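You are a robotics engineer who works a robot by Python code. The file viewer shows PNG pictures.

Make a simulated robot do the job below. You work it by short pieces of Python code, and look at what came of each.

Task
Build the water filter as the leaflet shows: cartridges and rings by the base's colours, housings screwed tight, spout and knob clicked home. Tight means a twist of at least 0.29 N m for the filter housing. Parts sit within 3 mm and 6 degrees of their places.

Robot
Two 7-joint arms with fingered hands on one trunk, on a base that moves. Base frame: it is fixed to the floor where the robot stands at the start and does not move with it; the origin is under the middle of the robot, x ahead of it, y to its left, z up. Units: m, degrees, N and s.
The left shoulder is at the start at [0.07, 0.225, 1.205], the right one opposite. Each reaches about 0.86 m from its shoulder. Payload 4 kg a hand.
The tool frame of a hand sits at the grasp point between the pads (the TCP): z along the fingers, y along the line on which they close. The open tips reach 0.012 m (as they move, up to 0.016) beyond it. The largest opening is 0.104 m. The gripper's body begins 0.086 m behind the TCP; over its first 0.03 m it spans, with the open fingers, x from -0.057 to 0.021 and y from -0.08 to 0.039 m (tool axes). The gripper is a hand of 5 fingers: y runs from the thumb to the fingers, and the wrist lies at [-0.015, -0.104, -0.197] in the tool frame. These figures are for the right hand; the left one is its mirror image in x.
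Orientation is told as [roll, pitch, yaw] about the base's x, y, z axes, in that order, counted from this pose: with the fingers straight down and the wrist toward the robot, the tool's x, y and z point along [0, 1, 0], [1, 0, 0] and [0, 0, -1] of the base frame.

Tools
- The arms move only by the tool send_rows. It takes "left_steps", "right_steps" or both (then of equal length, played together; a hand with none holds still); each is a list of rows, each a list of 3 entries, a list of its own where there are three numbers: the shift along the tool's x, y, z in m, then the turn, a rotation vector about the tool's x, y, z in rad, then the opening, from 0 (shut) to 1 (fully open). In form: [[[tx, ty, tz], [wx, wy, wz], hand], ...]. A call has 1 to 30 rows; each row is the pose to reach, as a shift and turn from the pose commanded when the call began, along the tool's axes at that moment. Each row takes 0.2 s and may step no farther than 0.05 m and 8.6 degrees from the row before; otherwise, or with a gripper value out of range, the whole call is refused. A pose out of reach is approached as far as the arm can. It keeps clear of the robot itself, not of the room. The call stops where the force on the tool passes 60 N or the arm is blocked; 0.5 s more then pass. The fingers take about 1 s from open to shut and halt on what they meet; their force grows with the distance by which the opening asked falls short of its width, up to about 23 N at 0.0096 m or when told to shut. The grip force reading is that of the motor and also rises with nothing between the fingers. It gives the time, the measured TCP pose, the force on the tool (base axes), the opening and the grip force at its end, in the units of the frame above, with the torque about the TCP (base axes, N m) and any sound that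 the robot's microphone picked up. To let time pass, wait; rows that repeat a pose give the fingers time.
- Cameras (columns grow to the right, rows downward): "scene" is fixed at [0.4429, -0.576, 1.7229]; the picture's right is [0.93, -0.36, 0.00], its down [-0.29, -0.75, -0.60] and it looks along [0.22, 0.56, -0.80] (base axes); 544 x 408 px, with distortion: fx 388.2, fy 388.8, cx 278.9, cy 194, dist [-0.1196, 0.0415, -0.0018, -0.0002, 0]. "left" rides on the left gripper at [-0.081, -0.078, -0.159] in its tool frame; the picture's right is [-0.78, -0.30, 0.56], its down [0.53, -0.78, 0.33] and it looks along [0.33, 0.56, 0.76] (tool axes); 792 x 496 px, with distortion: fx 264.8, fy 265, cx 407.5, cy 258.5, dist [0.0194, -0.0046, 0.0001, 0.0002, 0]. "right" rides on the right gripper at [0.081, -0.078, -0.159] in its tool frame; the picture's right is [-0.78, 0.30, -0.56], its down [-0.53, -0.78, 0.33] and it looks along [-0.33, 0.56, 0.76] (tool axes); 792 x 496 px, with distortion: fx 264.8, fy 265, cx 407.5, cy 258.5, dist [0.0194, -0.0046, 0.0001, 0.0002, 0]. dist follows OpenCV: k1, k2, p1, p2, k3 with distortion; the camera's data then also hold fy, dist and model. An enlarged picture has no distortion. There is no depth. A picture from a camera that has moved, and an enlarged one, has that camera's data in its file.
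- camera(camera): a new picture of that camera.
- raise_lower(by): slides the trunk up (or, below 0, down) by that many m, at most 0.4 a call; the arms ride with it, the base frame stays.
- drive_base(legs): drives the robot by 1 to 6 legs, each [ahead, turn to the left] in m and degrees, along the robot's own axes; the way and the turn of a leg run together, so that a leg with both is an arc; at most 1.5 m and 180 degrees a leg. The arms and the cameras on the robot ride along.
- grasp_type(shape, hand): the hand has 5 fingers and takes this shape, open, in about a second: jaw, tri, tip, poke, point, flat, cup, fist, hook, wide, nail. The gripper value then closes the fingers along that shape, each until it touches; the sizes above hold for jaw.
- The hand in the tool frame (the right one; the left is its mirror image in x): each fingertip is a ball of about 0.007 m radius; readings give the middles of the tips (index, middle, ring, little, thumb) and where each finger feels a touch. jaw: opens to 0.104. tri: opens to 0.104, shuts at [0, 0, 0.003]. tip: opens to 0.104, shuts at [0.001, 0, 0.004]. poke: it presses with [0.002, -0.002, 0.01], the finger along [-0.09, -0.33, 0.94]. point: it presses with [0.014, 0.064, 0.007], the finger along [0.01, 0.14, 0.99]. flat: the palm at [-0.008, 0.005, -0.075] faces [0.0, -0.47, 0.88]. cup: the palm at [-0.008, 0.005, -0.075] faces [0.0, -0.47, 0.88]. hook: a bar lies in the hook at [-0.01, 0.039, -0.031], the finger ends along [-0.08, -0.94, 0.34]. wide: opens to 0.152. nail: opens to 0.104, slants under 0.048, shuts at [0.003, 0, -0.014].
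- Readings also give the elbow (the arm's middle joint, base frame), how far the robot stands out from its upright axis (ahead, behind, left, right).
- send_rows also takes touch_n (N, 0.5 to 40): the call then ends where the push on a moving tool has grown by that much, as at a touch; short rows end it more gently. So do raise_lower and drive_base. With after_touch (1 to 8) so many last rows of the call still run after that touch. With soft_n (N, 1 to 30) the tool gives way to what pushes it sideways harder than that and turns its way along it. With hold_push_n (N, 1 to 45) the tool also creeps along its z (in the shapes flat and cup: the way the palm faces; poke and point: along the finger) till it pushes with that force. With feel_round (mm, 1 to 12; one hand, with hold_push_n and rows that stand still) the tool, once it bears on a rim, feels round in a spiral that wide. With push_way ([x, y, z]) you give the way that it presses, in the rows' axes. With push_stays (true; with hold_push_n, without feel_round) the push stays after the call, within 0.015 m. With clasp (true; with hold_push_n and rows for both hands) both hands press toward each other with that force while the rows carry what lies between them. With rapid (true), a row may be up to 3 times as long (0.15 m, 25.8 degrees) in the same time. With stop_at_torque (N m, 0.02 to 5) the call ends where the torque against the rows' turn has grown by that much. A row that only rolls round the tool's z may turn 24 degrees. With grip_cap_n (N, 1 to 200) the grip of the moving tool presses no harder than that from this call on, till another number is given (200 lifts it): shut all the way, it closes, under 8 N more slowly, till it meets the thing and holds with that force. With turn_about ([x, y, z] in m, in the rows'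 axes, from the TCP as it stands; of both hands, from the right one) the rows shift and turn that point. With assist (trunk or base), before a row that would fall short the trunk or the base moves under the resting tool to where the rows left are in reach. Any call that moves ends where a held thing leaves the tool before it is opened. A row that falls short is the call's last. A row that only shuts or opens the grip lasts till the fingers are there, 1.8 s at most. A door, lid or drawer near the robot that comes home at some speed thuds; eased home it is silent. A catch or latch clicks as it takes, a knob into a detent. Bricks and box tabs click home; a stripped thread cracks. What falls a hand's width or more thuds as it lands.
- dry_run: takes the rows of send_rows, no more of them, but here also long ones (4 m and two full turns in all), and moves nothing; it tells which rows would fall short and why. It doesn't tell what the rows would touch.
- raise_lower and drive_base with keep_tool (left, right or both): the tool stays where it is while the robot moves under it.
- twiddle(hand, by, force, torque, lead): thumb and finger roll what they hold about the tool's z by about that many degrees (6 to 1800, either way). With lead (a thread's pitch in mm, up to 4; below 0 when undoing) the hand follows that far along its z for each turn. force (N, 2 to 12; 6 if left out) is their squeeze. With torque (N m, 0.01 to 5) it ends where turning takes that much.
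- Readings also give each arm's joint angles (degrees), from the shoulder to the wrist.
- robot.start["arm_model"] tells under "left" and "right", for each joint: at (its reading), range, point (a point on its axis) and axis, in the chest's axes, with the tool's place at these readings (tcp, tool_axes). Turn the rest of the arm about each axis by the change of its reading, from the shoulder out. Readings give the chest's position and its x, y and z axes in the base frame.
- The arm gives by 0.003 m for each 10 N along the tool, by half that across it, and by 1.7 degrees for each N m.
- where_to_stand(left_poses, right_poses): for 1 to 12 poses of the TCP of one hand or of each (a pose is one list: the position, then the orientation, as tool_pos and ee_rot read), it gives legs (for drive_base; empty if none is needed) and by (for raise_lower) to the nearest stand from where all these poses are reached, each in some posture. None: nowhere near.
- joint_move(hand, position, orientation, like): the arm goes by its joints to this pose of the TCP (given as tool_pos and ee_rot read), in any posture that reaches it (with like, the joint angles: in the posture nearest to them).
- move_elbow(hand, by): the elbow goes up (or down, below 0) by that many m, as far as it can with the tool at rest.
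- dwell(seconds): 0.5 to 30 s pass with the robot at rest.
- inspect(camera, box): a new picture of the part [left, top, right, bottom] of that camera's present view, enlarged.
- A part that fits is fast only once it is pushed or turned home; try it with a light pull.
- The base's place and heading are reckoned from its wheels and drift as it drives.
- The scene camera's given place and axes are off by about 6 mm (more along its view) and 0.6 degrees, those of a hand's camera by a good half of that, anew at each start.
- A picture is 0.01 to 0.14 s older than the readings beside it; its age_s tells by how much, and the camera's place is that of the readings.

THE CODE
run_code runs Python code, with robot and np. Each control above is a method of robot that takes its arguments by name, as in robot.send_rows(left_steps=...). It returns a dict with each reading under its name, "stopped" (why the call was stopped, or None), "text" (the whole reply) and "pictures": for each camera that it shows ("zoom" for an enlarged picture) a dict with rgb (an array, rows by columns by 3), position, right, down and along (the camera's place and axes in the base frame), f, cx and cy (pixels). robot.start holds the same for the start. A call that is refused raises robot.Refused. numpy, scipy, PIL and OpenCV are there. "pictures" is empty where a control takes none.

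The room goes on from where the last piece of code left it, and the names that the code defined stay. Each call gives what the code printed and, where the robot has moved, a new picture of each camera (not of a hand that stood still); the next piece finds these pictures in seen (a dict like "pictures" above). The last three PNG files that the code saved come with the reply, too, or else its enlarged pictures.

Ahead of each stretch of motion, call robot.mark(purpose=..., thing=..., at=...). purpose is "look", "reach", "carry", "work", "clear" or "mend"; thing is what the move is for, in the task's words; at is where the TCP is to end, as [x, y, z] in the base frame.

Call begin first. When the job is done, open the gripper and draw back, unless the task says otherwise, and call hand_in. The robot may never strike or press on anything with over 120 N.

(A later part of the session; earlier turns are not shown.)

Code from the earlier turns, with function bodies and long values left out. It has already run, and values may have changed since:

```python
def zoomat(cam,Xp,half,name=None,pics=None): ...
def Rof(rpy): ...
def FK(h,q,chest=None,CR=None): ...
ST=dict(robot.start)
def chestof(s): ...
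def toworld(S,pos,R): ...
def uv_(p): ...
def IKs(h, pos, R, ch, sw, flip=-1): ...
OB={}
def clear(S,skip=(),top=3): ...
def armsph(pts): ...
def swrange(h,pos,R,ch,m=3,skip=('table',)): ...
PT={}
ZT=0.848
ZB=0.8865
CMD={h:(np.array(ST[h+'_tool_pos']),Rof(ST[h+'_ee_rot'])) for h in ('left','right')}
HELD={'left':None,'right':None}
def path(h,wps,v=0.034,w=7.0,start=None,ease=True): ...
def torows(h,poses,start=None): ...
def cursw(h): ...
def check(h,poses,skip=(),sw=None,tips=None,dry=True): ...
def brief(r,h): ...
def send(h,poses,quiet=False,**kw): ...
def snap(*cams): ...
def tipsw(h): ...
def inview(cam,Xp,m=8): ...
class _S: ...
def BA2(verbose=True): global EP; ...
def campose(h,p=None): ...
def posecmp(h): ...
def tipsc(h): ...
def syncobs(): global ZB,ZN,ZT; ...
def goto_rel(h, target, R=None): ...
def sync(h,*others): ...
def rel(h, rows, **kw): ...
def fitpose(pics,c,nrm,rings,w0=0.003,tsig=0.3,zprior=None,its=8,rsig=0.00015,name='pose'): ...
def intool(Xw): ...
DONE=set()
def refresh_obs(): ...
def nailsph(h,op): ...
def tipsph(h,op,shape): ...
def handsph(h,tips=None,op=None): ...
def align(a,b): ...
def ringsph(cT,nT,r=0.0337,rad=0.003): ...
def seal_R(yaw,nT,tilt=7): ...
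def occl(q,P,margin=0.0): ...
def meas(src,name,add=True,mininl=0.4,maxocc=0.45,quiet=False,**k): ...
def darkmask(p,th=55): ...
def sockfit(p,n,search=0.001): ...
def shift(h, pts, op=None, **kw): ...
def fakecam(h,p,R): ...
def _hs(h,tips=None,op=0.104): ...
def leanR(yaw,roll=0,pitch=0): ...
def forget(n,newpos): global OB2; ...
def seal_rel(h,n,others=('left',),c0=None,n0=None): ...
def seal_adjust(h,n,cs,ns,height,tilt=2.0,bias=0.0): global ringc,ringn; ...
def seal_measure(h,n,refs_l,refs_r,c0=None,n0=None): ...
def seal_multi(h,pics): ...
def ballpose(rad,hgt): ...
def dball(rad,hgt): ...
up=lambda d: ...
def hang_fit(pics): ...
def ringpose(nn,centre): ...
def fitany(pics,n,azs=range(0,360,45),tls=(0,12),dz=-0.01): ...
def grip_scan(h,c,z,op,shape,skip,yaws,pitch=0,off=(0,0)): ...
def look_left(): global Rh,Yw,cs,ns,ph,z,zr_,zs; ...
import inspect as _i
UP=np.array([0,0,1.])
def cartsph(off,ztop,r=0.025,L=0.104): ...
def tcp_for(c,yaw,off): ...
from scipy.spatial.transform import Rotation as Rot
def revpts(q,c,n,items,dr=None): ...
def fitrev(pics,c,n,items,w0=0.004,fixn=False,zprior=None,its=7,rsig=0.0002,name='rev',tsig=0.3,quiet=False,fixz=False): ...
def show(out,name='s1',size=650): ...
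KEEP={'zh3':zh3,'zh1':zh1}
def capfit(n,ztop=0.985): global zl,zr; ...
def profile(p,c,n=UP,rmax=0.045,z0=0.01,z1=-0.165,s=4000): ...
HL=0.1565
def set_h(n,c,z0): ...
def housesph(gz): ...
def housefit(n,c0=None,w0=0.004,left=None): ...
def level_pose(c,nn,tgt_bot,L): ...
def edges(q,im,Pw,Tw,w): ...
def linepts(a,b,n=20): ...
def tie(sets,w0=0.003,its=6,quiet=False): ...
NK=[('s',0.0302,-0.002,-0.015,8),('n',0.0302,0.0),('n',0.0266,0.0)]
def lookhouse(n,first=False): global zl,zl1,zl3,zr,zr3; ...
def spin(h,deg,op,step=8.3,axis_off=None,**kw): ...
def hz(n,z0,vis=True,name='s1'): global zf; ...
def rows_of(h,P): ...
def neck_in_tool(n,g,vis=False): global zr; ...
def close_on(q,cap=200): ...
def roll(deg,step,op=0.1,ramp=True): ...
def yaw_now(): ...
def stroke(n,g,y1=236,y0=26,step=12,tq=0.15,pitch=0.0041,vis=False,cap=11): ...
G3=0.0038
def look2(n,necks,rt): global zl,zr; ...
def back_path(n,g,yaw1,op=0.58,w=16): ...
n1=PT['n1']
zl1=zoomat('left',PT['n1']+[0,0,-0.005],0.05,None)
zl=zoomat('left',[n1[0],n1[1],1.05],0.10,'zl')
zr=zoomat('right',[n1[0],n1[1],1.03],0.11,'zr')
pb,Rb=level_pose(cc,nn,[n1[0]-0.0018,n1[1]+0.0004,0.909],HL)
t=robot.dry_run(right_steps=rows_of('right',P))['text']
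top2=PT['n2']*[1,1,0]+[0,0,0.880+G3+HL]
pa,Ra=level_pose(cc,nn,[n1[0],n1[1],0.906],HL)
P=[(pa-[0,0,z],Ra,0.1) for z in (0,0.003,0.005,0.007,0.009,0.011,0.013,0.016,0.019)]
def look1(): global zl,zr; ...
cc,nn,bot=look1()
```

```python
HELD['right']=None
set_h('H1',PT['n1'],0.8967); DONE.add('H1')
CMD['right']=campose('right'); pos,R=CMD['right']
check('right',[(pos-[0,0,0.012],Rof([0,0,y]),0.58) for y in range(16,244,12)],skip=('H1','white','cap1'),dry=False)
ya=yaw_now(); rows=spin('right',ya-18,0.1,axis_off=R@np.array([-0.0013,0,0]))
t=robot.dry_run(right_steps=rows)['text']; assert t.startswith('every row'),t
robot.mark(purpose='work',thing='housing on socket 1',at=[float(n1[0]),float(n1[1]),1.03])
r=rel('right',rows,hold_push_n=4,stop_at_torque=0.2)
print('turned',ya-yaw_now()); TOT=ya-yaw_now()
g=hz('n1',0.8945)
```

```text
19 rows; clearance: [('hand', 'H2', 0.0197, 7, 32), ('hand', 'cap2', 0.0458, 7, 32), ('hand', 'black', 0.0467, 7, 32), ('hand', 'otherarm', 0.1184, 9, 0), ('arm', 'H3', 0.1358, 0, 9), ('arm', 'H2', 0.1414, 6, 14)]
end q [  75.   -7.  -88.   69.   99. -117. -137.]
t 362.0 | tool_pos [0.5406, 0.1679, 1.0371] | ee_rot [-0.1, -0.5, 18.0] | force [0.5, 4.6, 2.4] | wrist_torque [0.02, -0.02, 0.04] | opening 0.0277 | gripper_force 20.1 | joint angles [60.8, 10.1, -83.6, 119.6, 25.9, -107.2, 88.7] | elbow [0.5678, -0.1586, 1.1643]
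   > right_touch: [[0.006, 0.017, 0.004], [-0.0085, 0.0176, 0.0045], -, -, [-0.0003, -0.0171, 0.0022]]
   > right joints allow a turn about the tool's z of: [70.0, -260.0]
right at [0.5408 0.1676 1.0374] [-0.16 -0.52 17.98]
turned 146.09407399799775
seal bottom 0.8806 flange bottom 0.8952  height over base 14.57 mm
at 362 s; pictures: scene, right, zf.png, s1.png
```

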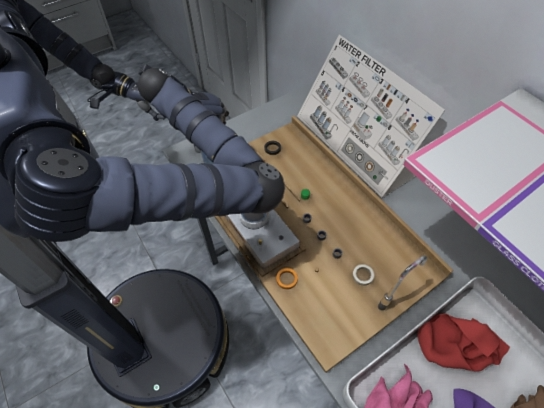

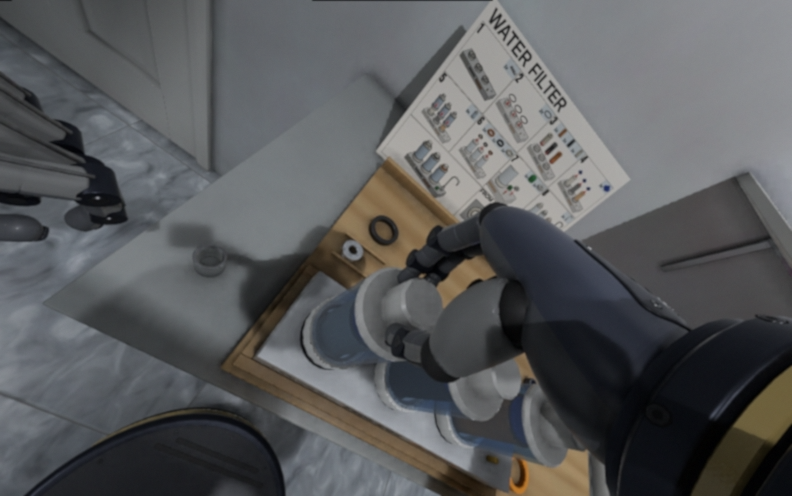

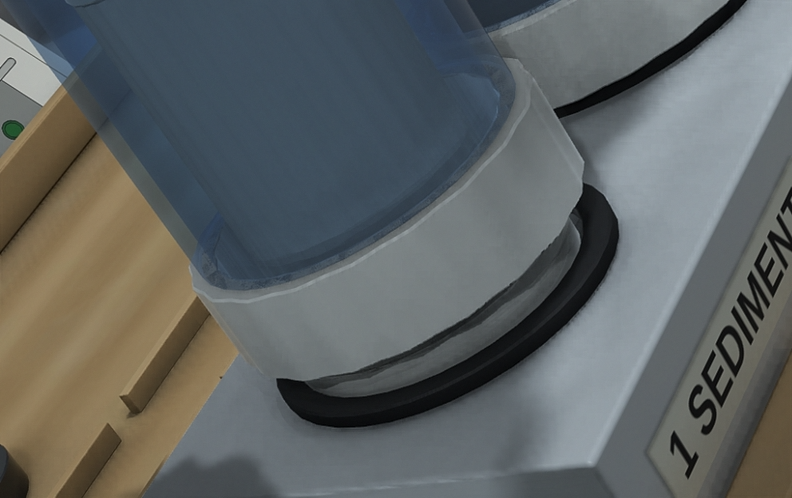

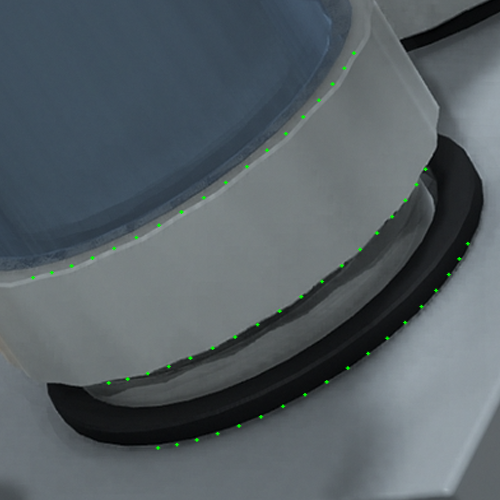

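```python
t=robot.dry_run(right_steps=rows_of('right',back_path('n1',g,246)))['text']; print(t[:150])
t=robot.dry_run(right_steps=roll(18,6))['text']; print(t[:150])
for i in range(2):
    ya=246
    g,r=stroke('n1',g,y1=246,y0=2,step=12,tq=0.16)
    if r['stopped']: break
```

```text
every row is in reach
right fingertips at the last pose, as now bent (base frame): [[0.541, 0.142, 1.037], [0.525, 0.147, 1.037], [0.521, 0.178, 1.107
every row is in reach
right fingertips at the last pose, as now bent (base frame): [[0.561, 0.173, 1.033], [0.563, 0.156, 1.033], [0.537, 0.141, 1.103
t 367.7 | tool_pos [0.543, 0.1642, 1.0402] | ee_rot [0.3, -0.4, -114.0] | force [0.1, -0.4, -0.3] | wrist_torque [-0.04, -0.02, 0.01] | opening 0.0595 | gripper_force 0.0 | joint angles [82.1, -9.4, -96.3, 71.1, 102.5, -115.6, -148.6] | elbow [0.5731, -0.041, 1.2763]
   > right joints allow a turn about the tool's z of: [300.0, -30.0]
right at [0.5402 0.1646 1.0424] [   0.21   -0.38 -113.94]
neck in tool [  1.3  -2.2 -11.6] inl 0.81
t 369.4 | tool_pos [0.5434, 0.1656, 1.0384] | ee_rot [0.3, -0.3, -113.9] | force [-0.3, -1.0, -0.6] | wrist_torque [0.03, 0.04, 0.08] | opening 0.0295 | gripper_force 7.2 | joint angles [81.9, -9.7, -96.5, 70.3, 102.2, -115.4, -149.0] | elbow [0.573, -0.0376, 1.2769]
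   > right_touch: [[0.0061, 0.0156, 0.0035], [-0.0072, 0.0151, 0.0041], -, -, [0.0004, -0.0184, 0.0029]]
   > right joints allow a turn about the tool's z of: [300.0, -30.0]
right at [0.542  0.1656 1.0388] [   0.24   -0.42 -113.92]
t 374.3 | tool_pos [0.5439, 0.1672, 1.0364] | ee_rot [-0.4, -0.2, 1.6] | force [-0.5, 1.5, 2.2] | wrist_torque [0.01, -0.01, 0.09] | opening 0.029 | gripper_force 11.2 | joint angles [61.9, 5.1, -85.0, 114.3, 27.9, -116.4, 103.5] | elbow [0.5667, -0.126, 1.1729]
   > right_touch: [[0.006, 0.0162, 0.0037], [-0.0084, 0.0154, 0.0041], -, -, [0.0001, -0.0192, 0.0034]]
   > right joints allow a turn about the tool's z of: [60.0, -270.0]
right at [0.5429 0.1657 1.0352] [-0.51 -0.2   1.58]
turned 244.5 None
seal bottom 0.8806 flange bottom 0.8924  height over base 11.80 mm
t 379.3 | tool_pos [0.5415, 0.1671, 1.0374] | ee_rot [-0.1, -0.1, -113.4] | force [0.4, 1.0, 0.4] | wrist_torque [-0.01, 0.01, 0.0] | opening 0.0592 | gripper_force 0.1 | joint angles [83.4, -9.9, -98.4, 70.4, 104.1, -113.8, -150.1] | elbow [0.574, -0.0393, 1.2859]
   > right joints allow a turn about the tool's z of: [300.0, -30.0]
right at [0.5403 0.1673 1.0373] [  -0.28   -0.14 -113.4 ]
neck in tool [  1.4   0.4 -11.7] inl 0.74
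t 381.0 | tool_pos [0.544, 0.1646, 1.0363] | ee_rot [-0.1, -0.1, -113.7] | force [0.2, -0.2, 0.1] | wrist_torque [0.01, 0.01, 0.01] | opening 0.0288 | gripper_force 11.4 | joint angles [83.1, -9.7, -98.5, 70.3, 103.9, -113.6, -150.0] | elbow [0.5752, -0.038, 1.2832]
   > right_touch: [[0.0062, 0.0157, 0.0036], [-0.0065, 0.017, 0.0042], -, -, [0.0003, -0.0183, 0.0028]]
   > right joints allow a turn about the tool's z of: [300.0, -30.0]
right at [0.5427 0.1668 1.036 ] [  -0.22   -0.13 -113.66]
t 385.9 | tool_pos [0.5441, 0.1656, 1.0329] | ee_rot [0.3, 0.0, 1.9] | force [0.2, 1.9, 2.4] | wrist_torque [-0.01, 0.01, 0.04] | opening 0.0299 | gripper_force 10.6 | joint angles [59.7, 5.5, -83.7, 114.6, 25.5, -116.4, 101.7] | elbow [0.5616, -0.132, 1.1607]
   > right_touch: [[0.0076, 0.0158, 0.0042], [-0.0073, 0.0164, 0.0029], -, -, [0.0007, -0.018, 0.0032]]
   > right joints allow a turn about the tool's z of: [60.0, -270.0]
right at [0.5422 0.1656 1.0321] [0.2  0.01 1.94]
turned 244.4 None
seal bottom 0.8806 flange bottom 0.8898  height over base 9.15 mm
at 386 s; pictures: scene, right, zr.png, zf.png
```

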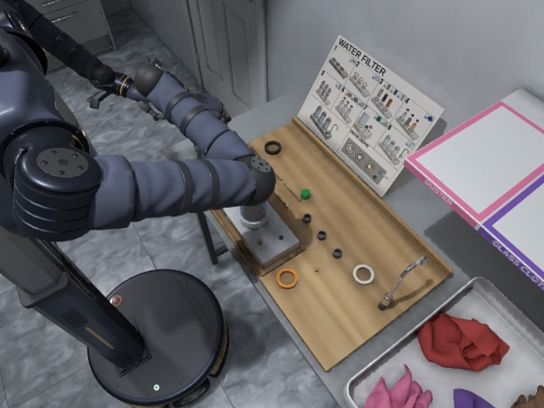

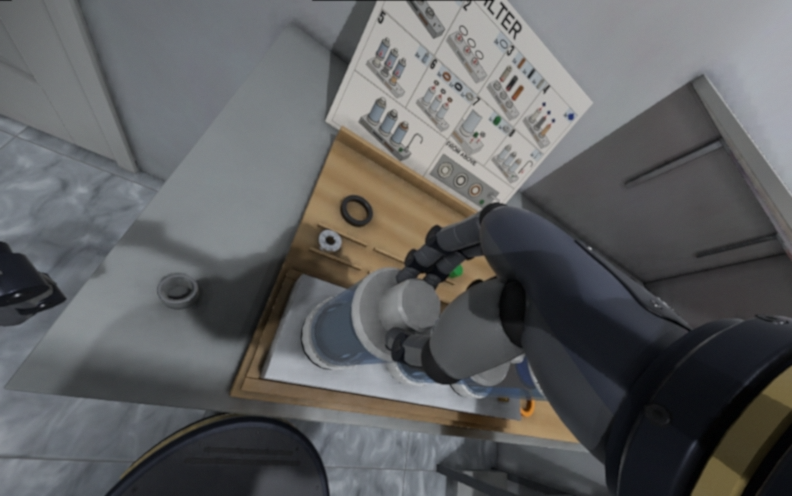

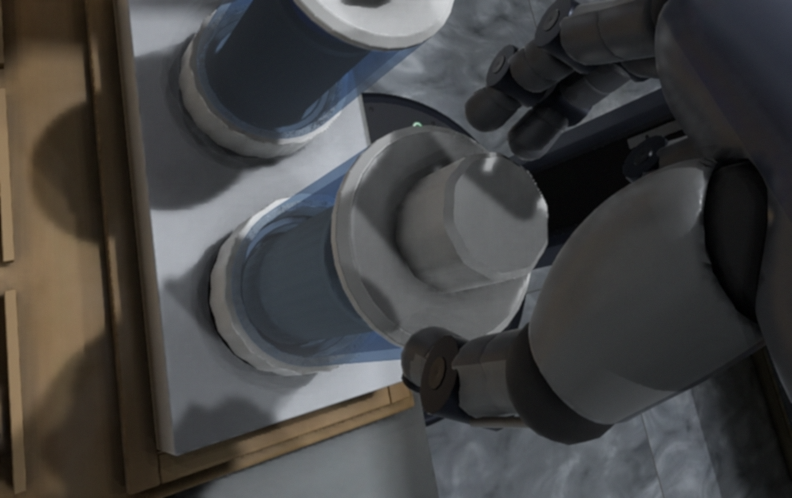

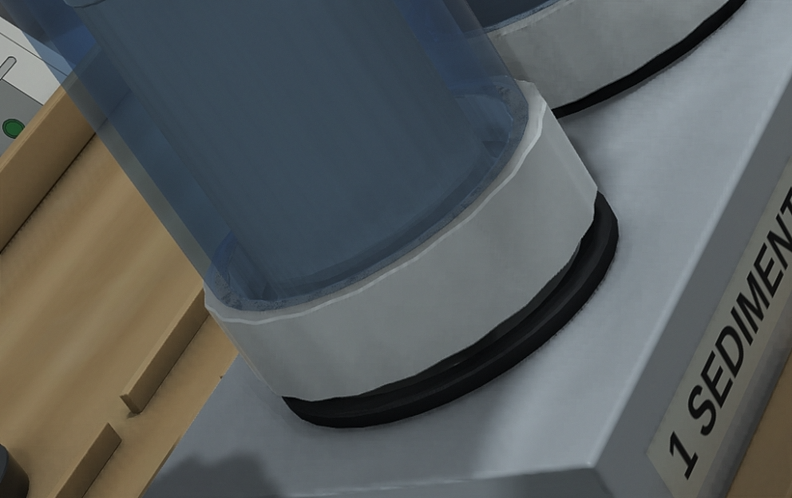

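```python
g,r=stroke('n1',g,y1=246,y0=2,step=12,tq=0.16)
if not r['stopped']:
    g,r=stroke('n1',g,y1=248,y0=2,step=9,tq=0.14)
```

```text
t 391.2 | tool_pos [0.5439, 0.1669, 1.0358] | ee_rot [-0.2, -0.2, -113.7] | force [0.4, 0.1, -0.6] | wrist_torque [0.01, 0.01, -0.01] | opening 0.06 | gripper_force 0.0 | joint angles [82.9, -10.1, -98.3, 69.7, 103.8, -114.0, -150.2] | elbow [0.5719, -0.0384, 1.2809]
   > right joints allow a turn about the tool's z of: [300.0, -30.0]
right at [0.5428 0.167  1.035 ] [  -0.39   -0.43 -113.72]
neck in tool [  0.3   0.6 -12.4] inl 0.77
t 392.9 | tool_pos [0.5437, 0.1661, 1.0353] | ee_rot [-0.2, -0.4, -113.8] | force [-0.3, 0.9, 0.5] | wrist_torque [0.01, -0.02, -0.01] | opening 0.0298 | gripper_force 10.8 | joint angles [82.8, -10.0, -98.3, 69.8, 103.7, -113.9, -150.1] | elbow [0.5751, -0.0389, 1.28]
   > right_touch: [[0.0073, 0.0175, 0.0041], [-0.0072, 0.0171, 0.0038], -, -, [-0.0004, -0.0183, 0.0028]]
   > right joints allow a turn about the tool's z of: [300.0, -30.0]
right at [0.5429 0.1664 1.0327] [  -0.27   -0.43 -113.7 ]
t 397.7 | tool_pos [0.5435, 0.1663, 1.0324] | ee_rot [0.3, 0.2, 2.0] | force [-0.7, -1.2, 3.0] | wrist_torque [-0.03, 0.0, 0.05] | opening 0.029 | gripper_force 10.9 | joint angles [60.0, 5.4, -83.9, 114.4, 26.2, -116.3, 101.9] | elbow [0.5616, -0.13, 1.1609]
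   > right_touch: [[0.0067, 0.0157, 0.0041], [-0.0064, 0.0177, 0.0032], -, -, [-0.001, -0.018, 0.0031]]
   > right joints allow a turn about the tool's z of: [60.0, -270.0]
right at [0.5433 0.1657 1.0306] [0.06 0.15 1.91]
turned 244.4 None
seal bottom 0.8801 flange bottom 0.8866  height over base 6.49 mm
t 402.8 | tool_pos [0.5425, 0.1664, 1.0324] | ee_rot [-0.1, -0.1, -112.0] | force [0.3, 0.3, -0.5] | wrist_torque [0.01, 0.06, 0.01] | opening 0.0594 | gripper_force 0.1 | joint angles [82.1, -10.0, -98.1, 70.4, 102.2, -114.2, -151.2] | elbow [0.5742, -0.0395, 1.281]
   > right joints allow a turn about the tool's z of: [300.0, -30.0]
right at [0.542  0.1647 1.0335] [  -0.2    -0.18 -111.92]
neck in tool [  1.5  -0.4 -12.1] inl 0.70
t 404.4 | tool_pos [0.5448, 0.1662, 1.0319] | ee_rot [-0.1, -0.3, -112.3] | force [-0.2, -0.3, 0.0] | wrist_torque [-0.08, -0.03, -0.03] | opening 0.0293 | gripper_force 11.1 | joint angles [82.1, -10.0, -98.2, 70.1, 102.1, -114.2, -151.2] | elbow [0.5713, -0.0339, 1.2811]
   > right_touch: [[0.0076, 0.0157, 0.0042], [-0.0063, 0.017, 0.0034], -, -, [-0.0003, -0.0177, 0.0024]]
   > right joints allow a turn about the tool's z of: [300.0, -20.0]
right at [0.543  0.1663 1.0326] [  -0.21   -0.24 -112.19]
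STOPPED: stopped in row 28 (right hand): the torque grew by the amount asked; the commanded pose is now the measured one
t 410.4 | tool_pos [0.544, 0.1664, 1.0298] | ee_rot [0.2, 0.2, 24.0] | force [-1.1, 0.2, 1.1] | wrist_torque [0.06, 0.03, 0.15] | opening 0.0272 | gripper_force 11.5 | joint angles [57.1, 12.3, -81.4, 119.6, 23.9, -102.4, 80.5] | elbow [0.5615, -0.1715, 1.1544]
   > right_touch: [[0.0069, 0.0155, 0.0042], [-0.0065, 0.0166, 0.0039], -, -, [-0.001, -0.0176, 0.0029]]
   > right joints allow a turn about the tool's z of: [80.0, -250.0]
   > stopped in row 28 (right hand): the torque grew by the amount asked; the commanded pose is now the measured one
right at [0.5419 0.1672 1.0297] [ 0.27  0.14 23.96]
turned 223.8 stopped in row 28 (right hand): the torque grew by the amount asked; the commanded pose is now the measured one
seal bottom 0.8794 flange bottom 0.8835  height over base 4.11 mm
at 410 s; pictures: scene, right, zr.png, zf.png
```

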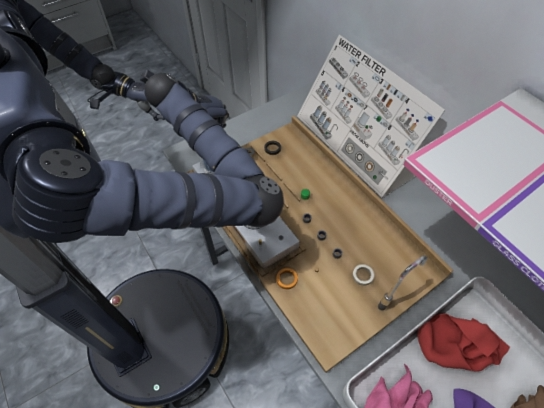

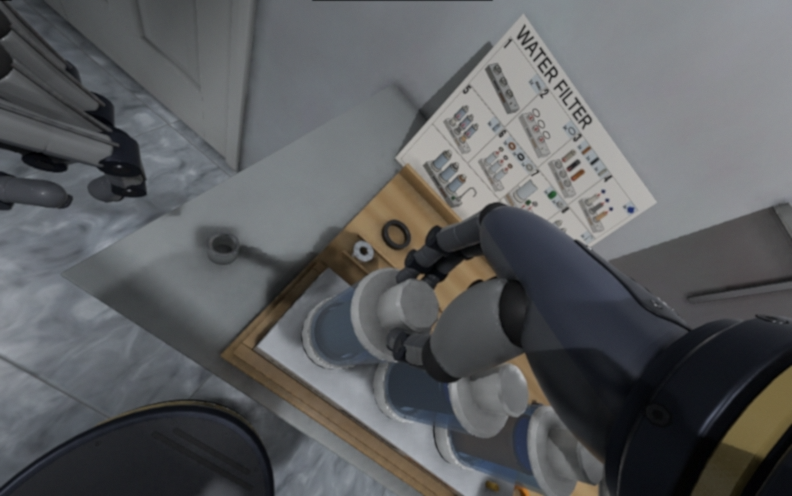

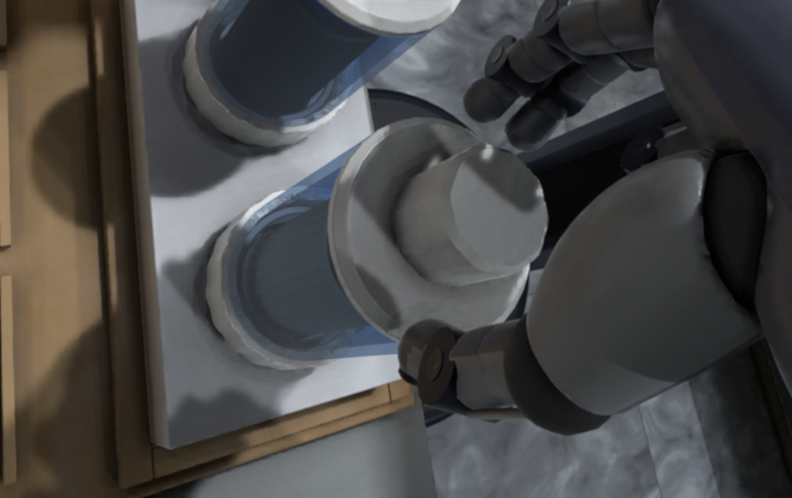

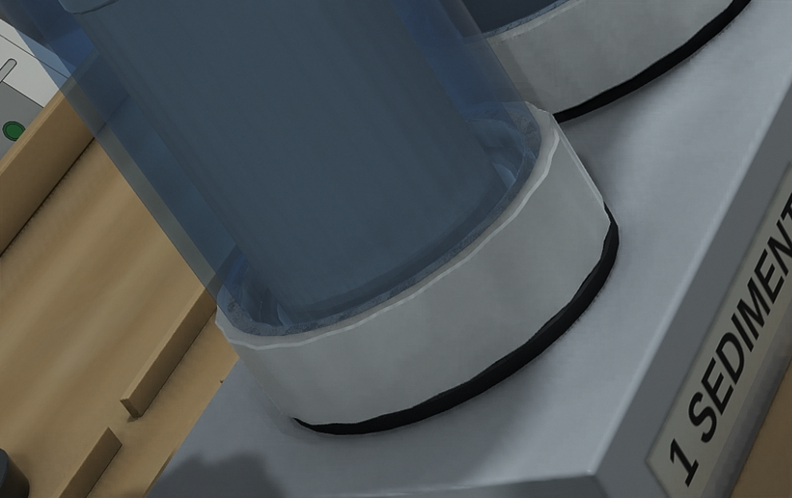

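```python
ya=yaw_now()
rows=[[[0,0,0],[0,0,0],0.0]]+roll(13.5,1.5,op=0.0,ramp=False)
r=rel('right',rows,grip_cap_n=200,stop_at_torque=0.29)
print('turned',ya-yaw_now(),ST['right_wrist_torque'])
print([l for l in r['text'].split('\n') if not l.startswith(('left','right','chest','trunk','robot','stands'))])
```

```text
STOPPED: stopped in row 8 (right hand): the torque grew by the amount asked; the commanded pose is now the measured one
t 413.4 | tool_pos [0.5436, 0.1667, 1.0294] | ee_rot [0.3, 0.4, 15.8] | force [-1.0, 1.2, 0.7] | wrist_torque [-0.01, 0.02, 0.41] | opening 0.0244 | gripper_force 22.5 | joint angles [55.7, 9.3, -80.6, 117.8, 21.8, -108.7, 86.1] | elbow [0.5534, -0.1549, 1.1439]
   > right_touch: [[0.0074, 0.0162, 0.0034], [-0.0079, 0.0169, 0.0052], -, -, [-0.0017, -0.0176, 0.0029]]
   > right joints allow a turn about the tool's z of: [70.0, -260.0]
   > stopped in row 8 (right hand): the torque grew by the amount asked; the commanded pose is now the measured one
right at [0.542  0.1681 1.029 ] [ 0.23  0.19 15.85]
turned 8.105199447948241 [-0.01, 0.02, 0.41]
['t: 413.4', 'stopped in row 8 (right hand): the torque grew by the amount asked; the commanded pose is now the measured one']
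at 413 s; pictures: scene, right
```

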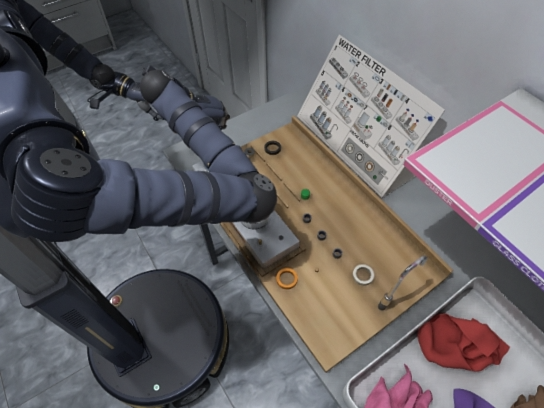

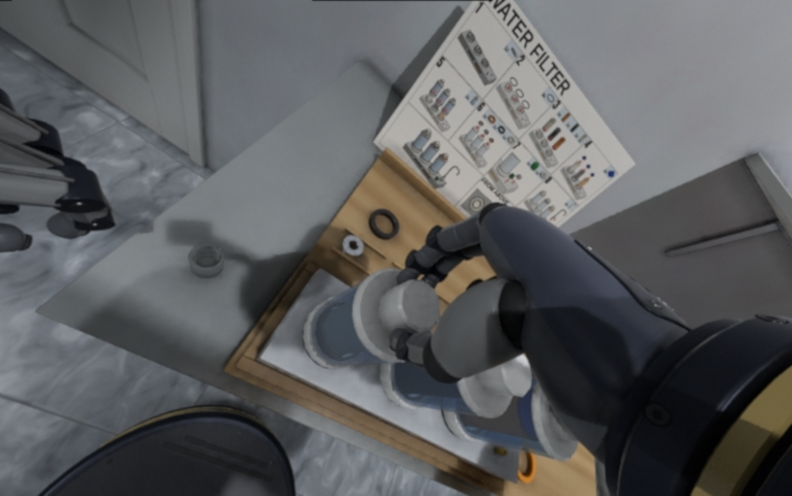

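```python
set_h('H1',PT['n1'],ZB+G3)
print(OB.keys())
OB['rails']=[('b',[0.668,-0.17,0.84],[0.673,0.095,0.848]),('b',[0.710,-0.17,0.84],[0.715,0.095,0.848])]
print(uv_(PT['collar']),uv_(PT['bring']),uv_(PT['knob']))
for nm,key,ob,op,z in [('black ring','bring','rb',0.068,0.853),('white ring','wring','rw',0.068,0.853),('orange ring','oring','ro',0.068,0.853),('knob','knob','knob',0.044,0.855)]:
    print(nm,'right'); grip_scan('right',PT[key],z,op,'tri',('table',ob),list(range(-15,151,15)))
print('black ring left'); grip_scan('left',PT['bring'],0.853,0.068,'tri',('table','rb'),list(range(-120,46,15)))
```

```text
dict_keys(['rb', 'rw', 'ro', 'knob', 'collar', 's1', 's2', 's3', 'spout', 'stem', 'base', 'wall', 'shelf', 'leaflet', 'bin', 'cup', 'table', 'white', 'black', 'orange', 'cap1', 'hold1', 'hold2', 'cap2', 'hold3', 'cap3', 'H3', 'H2', 'H1'])
[0.6916 0.0724 0.8506] [0.7608 0.0476 0.8464] [ 0.7349 -0.1576  0.8512]
black ring right
  -15 [(0.0012, 'rails', 32), (0.0082, 'collar', 32)] sw (20, 120) (-0.006, 'H1')
  0 [(-0.0023, 'rails', 32), (0.0079, 'collar', 32)] sw (0, 120) (-0.0173, 'H2')
  15 [(-0.0031, 'rails', 32), (0.0136, 'collar', 32)] sw (0, 120) (-0.021, 'H2')
  30 [(-0.0016, 'rails', 32), (0.0229, 'collar', 32)] sw (0, 120) (-0.0164, 'H2')
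  45 [(0.0026, 'rails', 32), (0.032, 'H1', 15)] sw (0, 120) (-0.0182, 'H3')
  60 [(0.0094, 'rails', 32), (0.022, 'H1', 15)] sw (0, 120) (-0.0148, 'H3')
  75 [(0.0183, 'rails', 32), (0.0313, 'H1', 15)] sw (0, 120) (-0.008, 'H3')
  90 [(0.0285, 'rails', 32), (0.0493, 'H2', 15)] sw (0, 120) (0.0084, 'H3')
  105 [(0.0304, 'rails', 25), (0.0395, 'collar', 25)] sw None None
  120 [(0.0201, 'rails', 25), (0.0287, 'collar', 25)] sw None None
  135 [(0.0111, 'rails', 25), (0.0187, 'collar', 25)] sw None None
  150 [(0.0039, 'rails', 25), (0.0109, 'collar', 25)] sw None None
white ring right
  -15 [(0.0228, 'spout', 6), (0.0475, 'hold3', 31)] sw (0, 120) (0.1081, 'spout')
  0 [(0.0275, 'spout', 6), (0.0591, 'hold3', 31)] sw (0, 120) (0.092, 'spout')
  15 [(0.028, 'spout', 5), (0.07, 'hold3', 32)] sw (0, 120) (0.0739, 'spout')
  30 [(0.0225, 'spout', 4), (0.064, 'hold3', 25)] sw (0, 120) (0.0544, 'spout')
  45 [(0.011, 'spout', 3), (0.0528, 'hold3', 24)] sw (0, 120) (0.0343, 'spout')
  60 [(-0.0046, 'spout', 2), (0.0413, 'hold3', 24)] sw (0, 120) (0.0149, 'spout')
  75 [(-0.0207, 'spout', 2), (0.0309, 'hold3', 24)] sw (0, 120) (-0.003, 'spout')
  90 [(-0.0359, 'spout', 1), (0.0232, 'hold3', 24)] sw (0, 120) (-0.0158, 'spout')
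  105 [(-0.0409, 'spout', 1), (0.0204, 'hold3', 24)] sw (0, 120) (-0.0234, 'spout')
  120 [(-0.0352, 'spout', 1), (0.02, 'hold3', 38)] sw None None
  135 [(-0.0196, 'spout', 1), (0.0204, 'hold3', 38)] sw None None
  150 [(-0.0003, 'spout', 17), (0.0267, 'hold3', 38)] sw None None
orange ring right
  -15 [(0.022, 'base', 30), (0.0299, 'H3', 15)] sw (0, 120) (0.1123, 'H3')
  0 [(0.0345, 'base', 30), (0.0585, 'H3', 15)] sw (0, 120) (0.1365, 'H3')
  15 [(0.0357, 'base', 23), (0.0797, 'hold3', 37)] sw (0, 120) (0.1548, 'base')
  30 [(0.0238, 'base', 23), (0.0806, 'hold3', 37)] sw (0, 120) (0.1632, 'base')
  45 [(0.0133, 'base', 23), (0.0712, 'stem', 21)] sw (0, 120) (0.1664, 'table')
  60 [(0.0049, 'base', 23), (0.0583, 'stem', 22)] sw (0, 120) (0.1655, 'table')
  75 [(-0.0009, 'base', 23), (0.0472, 'stem', 22)] sw (0, 120) (0.1588, 'spout')
  90 [(-0.0036, 'base', 23), (0.0399, 'stem', 22)] sw (10, 120) (0.1329, 'spout')
  105 [(-0.0036, 'base', 37), (0.0386, 'stem', 22)] sw (20, 120) (0.1107, 'spout')
  120 [(-0.0044, 'base', 37), (0.0376, 'stem', 36)] sw (30, 120) (0.0954, 'spout')
  135 [(-0.0019, 'base', 37), (0.0407, 'stem', 36)] sw (40, 120) (0.0905, 'spout')
  150 [(0.0037, 'base', 37), (0.0371, 'stem', 45)] sw (50, 120) (0.0976, 'spout')
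knob right
  -15 [(-0.0028, 'rails', 32), (0.0161, 'H3', 0)] sw (0, 120) (-0.0329, 'H3')
  0 [(-0.0014, 'rails', 32), (0.0056, 'H3', 0)] sw (0, 120) (-0.0249, 'H3')
  15 [(-0.0009, 'rails', 32), (0.0075, 'H3', 0)] sw (0, 120) (-0.0096, 'H3')
  30 [(-0.0017, 'rails', 32), (0.0204, 'H3', 0)] sw (0, 120) (0.011, 'H3')
  45 [(-0.0019, 'rails', 32), (0.0073, 'H3', 15)] sw (0, 120) (0.0304, 'H3')
  60 [(-0.0022, 'H3', 15), (0.0027, 'rails', 32)] sw (0, 120) (0.0502, 'H3')
  75 [(0.008, 'rails', 32), (0.0103, 'H3', 15)] sw (0, 120) (0.0639, 'H3')
  90 [(0.013, 'rails', 25), (0.03, 'hold1', 31)] sw (0, 120) (0.073, 'H3')
  105 [(0.0055, 'rails', 25), (0.0363, 'hold1', 31)] sw (0, 120) (0.0774, 'H3')
  120 [(-0.001, 'rails', 25), (0.0444, 'hold1', 31)] sw (0, 120) (0.0759, 'H3')
  135 [(-0.004, 'rails', 25), (0.0533, 'hold1', 31)] sw (0, 120) (0.0711, 'H3')
  150 [(-0.004, 'rails', 25), (0.0615, 'hold1', 32)] sw None None
black ring left
  -120 [(0.0056, 'rails', 25), (0.0385, 'collar', 25)] sw None None
  -105 [(0.0134, 'rails', 25), (0.0491, 'collar', 25)] sw None None
  -90 [(0.0228, 'rails', 25), (0.056, 'collar', 32)] sw (0, 120) (0.1057, 'H1')
  -75 [(0.0333, 'rails', 25), (0.0456, 'collar', 32)] sw (0, 120) (0.1055, 'H1')
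  -60 [(0.0257, 'rails', 32), (0.0347, 'collar', 32)] sw (0, 120) (0.0995, 'H1')
  -45 [(0.0157, 'rails', 32), (0.0239, 'collar', 32)] sw (0, 120) (0.0874, 'H1')
  -30 [(0.0074, 'rails', 32), (0.0144, 'collar', 32)] sw (0, 120) (0.0709, 'H1')
  -15 [(0.0012, 'rails', 32), (0.0082, 'collar', 32)] sw (0, 120) (0.0488, 'H1')
  0 [(-0.0023, 'rails', 32), (0.0079, 'collar', 32)] sw (0, 120) (0.0274, 'H1')
  15 [(-0.0031, 'rails', 32), (0.0136, 'collar', 32)] sw (0, 120) (0.011, 'H1')
  30 [(-0.0016, 'rails', 32), (0.0229, 'collar', 32)] sw (0, 120) (-0.0024, 'H1')
  45 [(0.0026, 'rails', 32), (0.0336, 'collar', 32)] sw (0, 120) (-0.014, 'H1')
at 413 s; pictures: none, as the robot has not moved
```

```python
print('collar right'); grip_scan('right',PT['collar'],0.853,0.046,'tri',('table','collar'),list(range(60,136,15)))
print('collar left'); grip_scan('left',PT['collar'],0.853,0.046,'tri',('table','collar'),list(range(-120,-29,15)))
print('hole left'); grip_scan('left',PT['hole'],0.892,0.046,'tri',('table','base'),list(range(-165,61,15)))
print('hole right'); grip_scan('right',PT['hole'],0.892,0.046,'tri',('table','base'),list(range(-15,181,15)))
print('stem right'); grip_scan('right',PT['stem'],0.895,0.044,'tri',('table','base','stem'),list(range(-15,181,15)))
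print('knob left'); grip_scan('left',PT['knob'],0.855,0.044,'tri',('table','knob'),list(range(-135,-14,15)))
```

```text
collar right
  60 [(-0.0124, 'H1', 15), (-0.005, 'rails', 32)] sw (0, 120) (-0.0292, 'H2')
  75 [(-0.0256, 'H1', 15), (-0.0069, 'rails', 39)] sw (0, 120) (-0.0219, 'H3')
  90 [(-0.0111, 'H1', 15), (-0.0036, 'rails', 39)] sw (0, 120) (-0.0193, 'H3')
  105 [(0.0035, 'rails', 39), (0.0094, 'H2', 15)] sw (0, 120) (-0.0103, 'H3')
  120 [(-0.0017, 'rails', 25), (0.0205, 'H2', 15)] sw (0, 120) (0.0112, 'H3')
  135 [(-0.006, 'rails', 25), (0.019, 'rb', 32)] sw (10, 120) (0.0392, 'H2')
collar left
  -120 [(-0.0057, 'rails', 25), (0.0262, 'base', 22)] sw (0, 120) (0.0979, 'H1')
  -105 [(-0.006, 'rails', 25), (0.0342, 'base', 22)] sw (0, 120) (0.1047, 'H1')
  -90 [(-0.0016, 'rails', 25), (0.0318, 'rb', 39)] sw (0, 120) (0.1094, 'H1')
  -75 [(-0.0016, 'rails', 39), (0.0235, 'rb', 39)] sw (0, 120) (0.1072, 'H1')
  -60 [(-0.007, 'rails', 39), (0.0161, 'rb', 39)] sw (0, 120) (0.0972, 'H1')
  -45 [(-0.0059, 'rails', 39), (0.0056, 'H1', 15)] sw (0, 120) (0.0811, 'H1')
  -30 [(-0.0124, 'H1', 15), (-0.0059, 'rails', 25)] sw (0, 120) (0.0582, 'H1')
hole left
  -165 [(0.0081, 'stem', 24), (0.0337, 'H3', 14)] sw None None
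  -150 [(0.0137, 'stem', 24), (0.036, 'H3', 13)] sw None None
  -135 [(0.022, 'stem', 24), (0.0221, 'H3', 15)] sw None None
  -120 [(0.0053, 'H3', 15), (0.0308, 'stem', 25)] sw None None
  -105 [(0.0017, 'H3', 15), (0.0222, 'orange', 26)] sw (40, 100) (0.0203, 'H2')
  -90 [(-0.0025, 'H3', 11), (0.0124, 'orange', 26)] sw (20, 120) (0.0094, 'H2')
  -75 [(-0.0122, 'H3', 2), (0.0058, 'orange', 26)] sw (10, 120) (0.0051, 'H2')
  -60 [(-0.0267, 'H3', 2), (0.0042, 'orange', 26)] sw (10, 120) (0.0037, 'H2')
  -45 [(-0.0279, 'H3', 2), (0.0081, 'orange', 26)] sw (10, 120) (0.006, 'H3')
  -30 [(-0.0187, 'H3', 3), (0.0081, 'cap3', 3)] sw (10, 110) (0.0126, 'H3')
  -15 [(-0.0131, 'H3', 3), (0.0094, 'stem', 31)] sw (10, 100) (0.0275, 'H3')
  0 [(-0.0028, 'H3', 4), (0.0079, 'stem', 31)] sw (20, 80) (0.0375, 'H3')
  15 [(0.0032, 'H3', 5), (0.012, 'stem', 31)] sw None None
  30 [(0.003, 'H3', 6), (0.0133, 'orange', 6)] sw None None
  45 [(-0.0018, 'H3', 6), (0.0085, 'orange', 6)] sw None None
  60 [(-0.0071, 'H3', 45), (0.0032, 'orange', 45)] sw None None
hole right
  -15 [(0.0016, 'H3', 15), (0.0094, 'stem', 31)] sw (0, 120) (0.0476, 'H3')
  0 [(0.0079, 'stem', 31), (0.0111, 'H3', 15)] sw (0, 120) (0.0665, 'H3')
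  15 [(0.012, 'stem', 31), (0.0312, 'H3', 15)] sw (0, 120) (0.0833, 'H3')
  30 [(0.0195, 'stem', 31), (0.0364, 'H3', 14)] sw (0, 120) (0.0978, 'H3')
  45 [(0.0284, 'stem', 31), (0.0317, 'H3', 14)] sw (0, 120) (0.1106, 'H3')
  60 [(0.0248, 'H3', 22), (0.0298, 's3', 25)] sw (0, 120) (0.1213, 'H3')
  75 [(0.0138, 'H3', 22), (0.0236, 's3', 25)] sw (0, 120) (0.1294, 'H3')
  90 [(0.0053, 'H3', 22), (0.0157, 'orange', 22)] sw (0, 120) (0.1347, 'H3')
  105 [(0.0012, 'H3', 22), (0.0116, 'orange', 22)] sw (10, 120) (0.1364, 'shelf')
  120 [(0.0019, 'H3', 36), (0.0122, 'orange', 36)] sw (20, 120) (0.1204, 'shelf')
  135 [(0.0006, 'H3', 36), (0.011, 'orange', 36)] sw (40, 120) (0.1126, 'shelf')
  150 [(-0.0026, 'H3', 45), (0.0078, 'orange', 45)] sw (50, 120) (0.1135, 'shelf')
  165 [(-0.0079, 'H3', 45), (0.0024, 'orange', 45)] sw (60, 120) (0.1103, 'H3')
  180 [(-0.0048, 'H3', 45), (0.0056, 'orange', 45)] sw (70, 120) (0.1004, 'H3')
stem right
  -15 [(0.0234, 'H3', 13), (0.035, 'orange', 13)] sw (0, 120) (0.0841, 'H3')
  0 [(0.0226, 'H3', 14), (0.0313, 's3', 25)] sw (0, 120) (0.0965, 'H3')
  15 [(0.0179, 'H3', 14), (0.0239, 's3', 25)] sw (0, 120) (0.1073, 'H3')
  30 [(0.01, 'H3', 22), (0.0171, 's3', 25)] sw (0, 120) (0.1161, 'H3')
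  45 [(-0.0007, 'H3', 22), (0.0097, 'orange', 22)] sw (0, 120) (0.1224, 'H3')
  60 [(-0.0084, 'H3', 22), (0.0019, 'orange', 22)] sw (0, 120) (0.1262, 'H3')
  75 [(-0.0106, 'H3', 22), (-0.0002, 'orange', 22)] sw (0, 120) (0.1272, 'H3')
  90 [(-0.0111, 'H3', 36), (-0.0007, 'orange', 36)] sw (0, 120) (0.1255, 'H3')
  105 [(-0.01, 'H3', 36), (0.0005, 'orange', 36)] sw (10, 120) (0.1211, 'H3')
  120 [(-0.0171, 'H3', 45), (-0.0068, 'orange', 45)] sw (30, 120) (0.1141, 'H3')
  135 [(-0.02, 'H3', 45), (-0.0096, 'orange', 45)] sw (40, 120) (0.1048, 'H3')
  150 [(-0.0146, 'H3', 6), (-0.0042, 'orange', 6)] sw (50, 120) (0.0936, 'H3')
  165 [(-0.0102, 'H3', 6), (0.0003, 'orange', 6)] sw (50, 120) (0.081, 'H3')
  180 [(-0.0092, 'H3', 5), (0.0038, 'orange', 43)] sw (60, 120) (0.065, 'H3')
knob left
  -135 [(-0.0031, 'rails', 25), (0.0256, 'hold1', 38)] sw None None
  -120 [(-0.0018, 'rails', 25), (0.0258, 'hold1', 38)] sw None None
  -105 [(0.0031, 'rails', 25), (0.0267, 'hold1', 24)] sw None None
  -90 [(0.0088, 'rails', 25), (0.0273, 'hold1', 24)] sw None None
  -75 [(0.0115, 'rails', 32), (0.0295, 'H2', 15)] sw (20, 120) (0.032, 'H1')
  -60 [(0.0042, 'rails', 32), (0.0227, 'H2', 15)] sw (0, 120) (0.0054, 'H1')
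  -45 [(-0.0016, 'rails', 32), (0.0069, 'H3', 15)] sw (0, 120) (-0.0081, 'H1')
  -30 [(-0.003, 'rails', 32), (-0.0022, 'H3', 15)] sw (0, 120) (-0.015, 'H1')
  -15 [(-0.0028, 'rails', 32), (0.0108, 'H3', 15)] sw (0, 120) (-0.0136, 'H1')
at 413 s; pictures: none, as the robot has not moved
```

```python
ch_=chestof(ST); print(ch_)
print(np.round(tipsph('right',0.044,'tip'),3)[:19])
o=swrange('right',PT['collar']*[1,1,0]+[0,0,0.853],Rof([0,0,115]),ch_); print(type(o)); print(o if not isinstance(o,list) else o[:20])
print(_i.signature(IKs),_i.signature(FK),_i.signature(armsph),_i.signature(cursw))
```

```text
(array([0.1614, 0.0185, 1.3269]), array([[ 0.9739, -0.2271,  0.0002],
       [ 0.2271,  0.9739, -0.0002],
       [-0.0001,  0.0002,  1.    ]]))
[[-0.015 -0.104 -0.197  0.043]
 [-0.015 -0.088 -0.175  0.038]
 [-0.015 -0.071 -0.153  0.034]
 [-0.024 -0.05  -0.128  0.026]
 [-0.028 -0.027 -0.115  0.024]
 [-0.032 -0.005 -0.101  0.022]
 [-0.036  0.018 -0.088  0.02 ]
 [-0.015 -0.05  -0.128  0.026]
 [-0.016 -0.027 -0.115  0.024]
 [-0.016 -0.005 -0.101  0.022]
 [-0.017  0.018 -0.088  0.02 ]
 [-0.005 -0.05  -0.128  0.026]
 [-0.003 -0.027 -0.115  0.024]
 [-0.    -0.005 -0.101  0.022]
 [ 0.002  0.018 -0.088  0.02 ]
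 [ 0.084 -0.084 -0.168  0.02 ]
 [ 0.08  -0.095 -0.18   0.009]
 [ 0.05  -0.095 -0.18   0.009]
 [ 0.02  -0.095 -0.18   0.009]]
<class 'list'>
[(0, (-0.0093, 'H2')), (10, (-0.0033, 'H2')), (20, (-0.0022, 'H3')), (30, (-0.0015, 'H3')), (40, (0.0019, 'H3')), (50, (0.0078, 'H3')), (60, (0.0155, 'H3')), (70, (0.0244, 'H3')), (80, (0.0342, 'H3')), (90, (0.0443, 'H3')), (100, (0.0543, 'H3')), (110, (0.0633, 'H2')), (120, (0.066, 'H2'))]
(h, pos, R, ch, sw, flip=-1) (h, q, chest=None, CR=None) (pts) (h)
at 413 s; pictures: none, as the robot has not moved
```

```python
def Rtilt(yaw,ty=0,tx=0):
    return Rof([0,0,yaw])@Rot.from_rotvec([0,np.radians(ty),0]).as_matrix()@Rot.from_rotvec([np.radians(tx),0,0]).as_matrix()
def scan2(h,p,R,op,shape,skip,dz=0):
    ch=(ch_[0]+[0,0,dz],ch_[1])
    S=toworld(nailsph(h,op) if shape=='nail' else tipsph(h,op,shape),np.array(p),R)
    o=swrange(h,np.array(p),R,ch)
    return clear(S,skip=skip,top=2),[(s,c[0]) for s,c in o if s%20==0]
pc=PT['collar']*[1,1,0]+[0,0,0.853]
print('wrist shift for ty=+10:',Rtilt(103,10)@np.array([-0.015,-0.104,-0.197])-Rtilt(103)@np.array([-0.015,-0.104,-0.197]))
for yaw in (105,115,122):
    for ty in (0,6,12):
        print('R pick',yaw,ty,scan2('right',pc,Rtilt(yaw,ty),0.044,'tip',('table','collar','rails')))
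ph=PT['hole']*[1,1,0]+[0,0,0.892]
for dz in (0,-0.1):
  for yaw in (-105,-90,-15,0,15):
    for ty in ((-20,-10) if yaw<-50 else (10,20)):
        print('L place',dz,yaw,ty,scan2('left',ph,Rtilt(yaw,ty),0.044,'tip',('table','base','stem'),dz))
```

```text
wrist shift for ty=+10: [ 0.0331  0.0076 -0.0056]
R pick 105 0 ([(0.0094, 'H2', 15), (0.0165, 'H1', 15)], [(0, -0.0211), (20, -0.0159), (40, -0.0103), (60, 0.0065), (80, 0.0287), (100, 0.0506), (120, 0.0596)])
R pick 105 6 ([(0.0252, 'H2', 15), (0.0303, 'H1', 15)], [(0, -0.0081), (20, -0.0028), (40, 0.0011), (60, 0.0145), (80, 0.0328), (100, 0.0523), (120, 0.0664)])
R pick 105 12 ([(0.0333, 'rb', 31), (0.0424, 'H2', 15)], [(0, 0.0072), (20, 0.0153), (40, 0.0204), (60, 0.029), (80, 0.0399), (100, 0.0522), (120, 0.0614)])
R pick 115 0 ([(0.0147, 'H2', 15), (0.0293, 'rb', 32)], [(0, -0.0093), (20, -0.0022), (40, 0.0019), (60, 0.0155), (80, 0.0342), (100, 0.0543), (120, 0.066)])
R pick 115 6 ([(0.029, 'rb', 31), (0.0336, 'H2', 15)], [(0, 0.0058), (20, 0.0136), (40, 0.0215), (60, 0.0317), (80, 0.0432), (100, 0.0564), (120, 0.0628)])
R pick 115 12 ([(0.0276, 'rb', 31), (0.0505, 'base', 25)], [])
R pick 122 0 ([(0.0233, 'H2', 15), (0.0257, 'rb', 32)], [(0, -0.0016), (20, 0.0083), (40, 0.0148), (60, 0.0256), (80, 0.0403), (100, 0.0567), (120, 0.0658)])
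R pick 122 6 ([(0.0251, 'rb', 31), (0.0426, 'H2', 15)], [(0, 0.0279), (20, 0.0303), (40, 0.0343), (60, 0.0393), (80, 0.0445), (100, 0.0493), (120, 0.0532)])
R pick 122 12 ([(0.0238, 'rb', 31), (0.0472, 'base', 25)], [])
L place 0 -105 -20 ([(0.0256, 'H3', 15), (0.0281, 's3', 32)], [])
L place 0 -105 -10 ([(0.0117, 'H3', 15), (0.0284, 's3', 32)], [])
L place 0 -90 -20 ([(0.0184, 'H3', 15), (0.0226, 's3', 32)], [])
L place 0 -90 -10 ([(0.0117, 'H3', 15), (0.0228, 's3', 32)], [(40, 0.0184), (60, 0.0279), (80, 0.0368), (100, 0.044)])
L place 0 -15 10 ([(0.0083, 'H3', 3), (0.0278, 'orange', 4)], [(40, 0.0415), (60, 0.0402), (80, 0.0421)])
L place 0 -15 20 ([(0.0294, 'H3', 32), (0.031, 's3', 32)], [])
L place 0 0 10 ([(0.0171, 'H3', 4), (0.0305, 'orange', 39)], [])
L place 0 0 20 ([(0.0294, 'H3', 39), (0.0384, 's3', 32)], [])
L place 0 15 10 ([(0.0162, 'H3', 39), (0.0265, 'orange', 39)], [])
L place 0 15 20 ([(0.0272, 'H3', 39), (0.0376, 'orange', 39)], [])
L place -0.1 -105 -20 ([(0.0256, 'H3', 15), (0.0281, 's3', 32)], [])
L place -0.1 -105 -10 ([(0.0117, 'H3', 15), (0.0284, 's3', 32)], [(60, 0.0087), (80, 0.0252), (100, 0.0394)])
L place -0.1 -90 -20 ([(0.0184, 'H3', 15), (0.0226, 's3', 32)], [(60, 0.0031), (80, 0.0203), (100, 0.0334)])
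L place -0.1 -90 -10 ([(0.0117, 'H3', 15), (0.0228, 's3', 32)], [(40, -0.0258), (60, -0.0044), (80, 0.0217), (100, 0.0377), (120, 0.044)])
L place -0.1 -15 10 ([(0.0083, 'H3', 3), (0.0278, 'orange', 4)], [(40, 0.0245), (60, 0.0095), (80, 0.0318)])
L place -0.1 -15 20 ([(0.0294, 'H3', 32), (0.031, 's3', 32)], [])
L place -0.1 0 10 ([(0.0171, 'H3', 4), (0.0305, 'orange', 39)], [])
L place -0.1 0 20 ([(0.0294, 'H3', 39), (0.0384, 's3', 32)], [])
L place -0.1 15 10 ([(0.0162, 'H3', 39), (0.0265, 'orange', 39)], [])
L place -0.1 15 20 ([(0.0272, 'H3', 39), (0.0376, 'orange', 39)], [])
at 413 s; pictures: none, as the robot has not moved
```

```python
RING=[('f',0.026,-0.0005),('n',0.026,-0.0095),('n',0.0185,-0.0005),('f',0.0185,-0.0095),('s',0.026,-0.002,-0.008,3)]
ZR=ZT+0.010
cw,_,o1=fitrev([KEEP['wringA']],[PT['wring'][0],PT['wring'][1],ZR],UP,RING,0.002,fixn=True,zprior=(ZR,0.0005),rsig=0.0006)
cbk,_,o2=fitrev([KEEP['bringA']],[PT['bring'][0],PT['bring'][1],ZR],UP,RING,0.003,fixn=True,zprior=(ZR,0.0005),rsig=0.0006)
COL=[('f',0.016,-0.0005),('n',0.016,-0.0095),('n',0.0065,-0.001),('s',0.016,-0.002,-0.008,3)]
ccol,_,o3=fitrev([KEEP['collarA']],[PT['collar'][0],PT['collar'][1],ZR],UP,COL,0.002,fixn=True,zprior=(ZR,0.0005),rsig=0.0006)
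show(o1+o2+o3,'s1',500)
HELD['right']=None
p0=CMD['right'][0].copy(); tw=tcp_for(cw,10,[0,-0.002])
Pa=[(p0,CMD['right'][1],0.56)]
Pb=path('right',[([p0[0]+0.003,p0[1],1.065],17,0.58),([0.62,0.12,1.075],18,0.62),([0.73,-0.10,1.02],14,0.66),([tw[0]-0.008,tw[1]+0.03,0.92],10,0.68),([tw[0],tw[1],0.885],10,0.68),([tw[0],tw[1],0.862],10,0.68)],v=0.036)
Pb=[(p,R,max(o,0.56)) for p,R,o in Pb]
check('right',Pa+Pb,skip=('rw',))
```

```text
rev c [ 0.7883 -0.2666  0.8515] n [0. 0. 1.] tilt 0.0 inl [np.float64(0.94)] dr [[0.34, 0.15, -0.08, -0.11, -0.07]]
rev c [0.73   0.2181 0.8515] n [0. 0. 1.] tilt 0.0 inl [np.float64(0.91)] dr [[0.33, 0.35, 0.15, -0.05, -0.06]]
rev c [0.6568 0.2259 0.8513] n [0. 0. 1.] tilt 0.0 inl [np.float64(0.9)] dr [[-0.07, -0.05, 0.0, -0.16]]
22 rows; clearance: [('hand', 'H1', 0.0038, 0, 39), ('hand', 'table', 0.009, 21, 39), ('hand', 'cap1', 0.0286, 0, 39), ('hand', 'H2', 0.0291, 7, 32), ('hand', 'spout', 0.0293, 20, 5), ('hand', 'white', 0.0348, 0, 39)]
end q [ 12.  46. -18.  84.  38. -49.  15.]
dry: every row is in reach
right fingertips at the last pose, as now bent (base frame): [[0.802, -0.259, 0.859], [0.807, -0.276, 0.858], [0.784, -0.297, 0.928], [0.785, -0.308, 0.932], [0.764, -0.277, 0.859]]
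at 413 s; pictures: scene, s1.png
```

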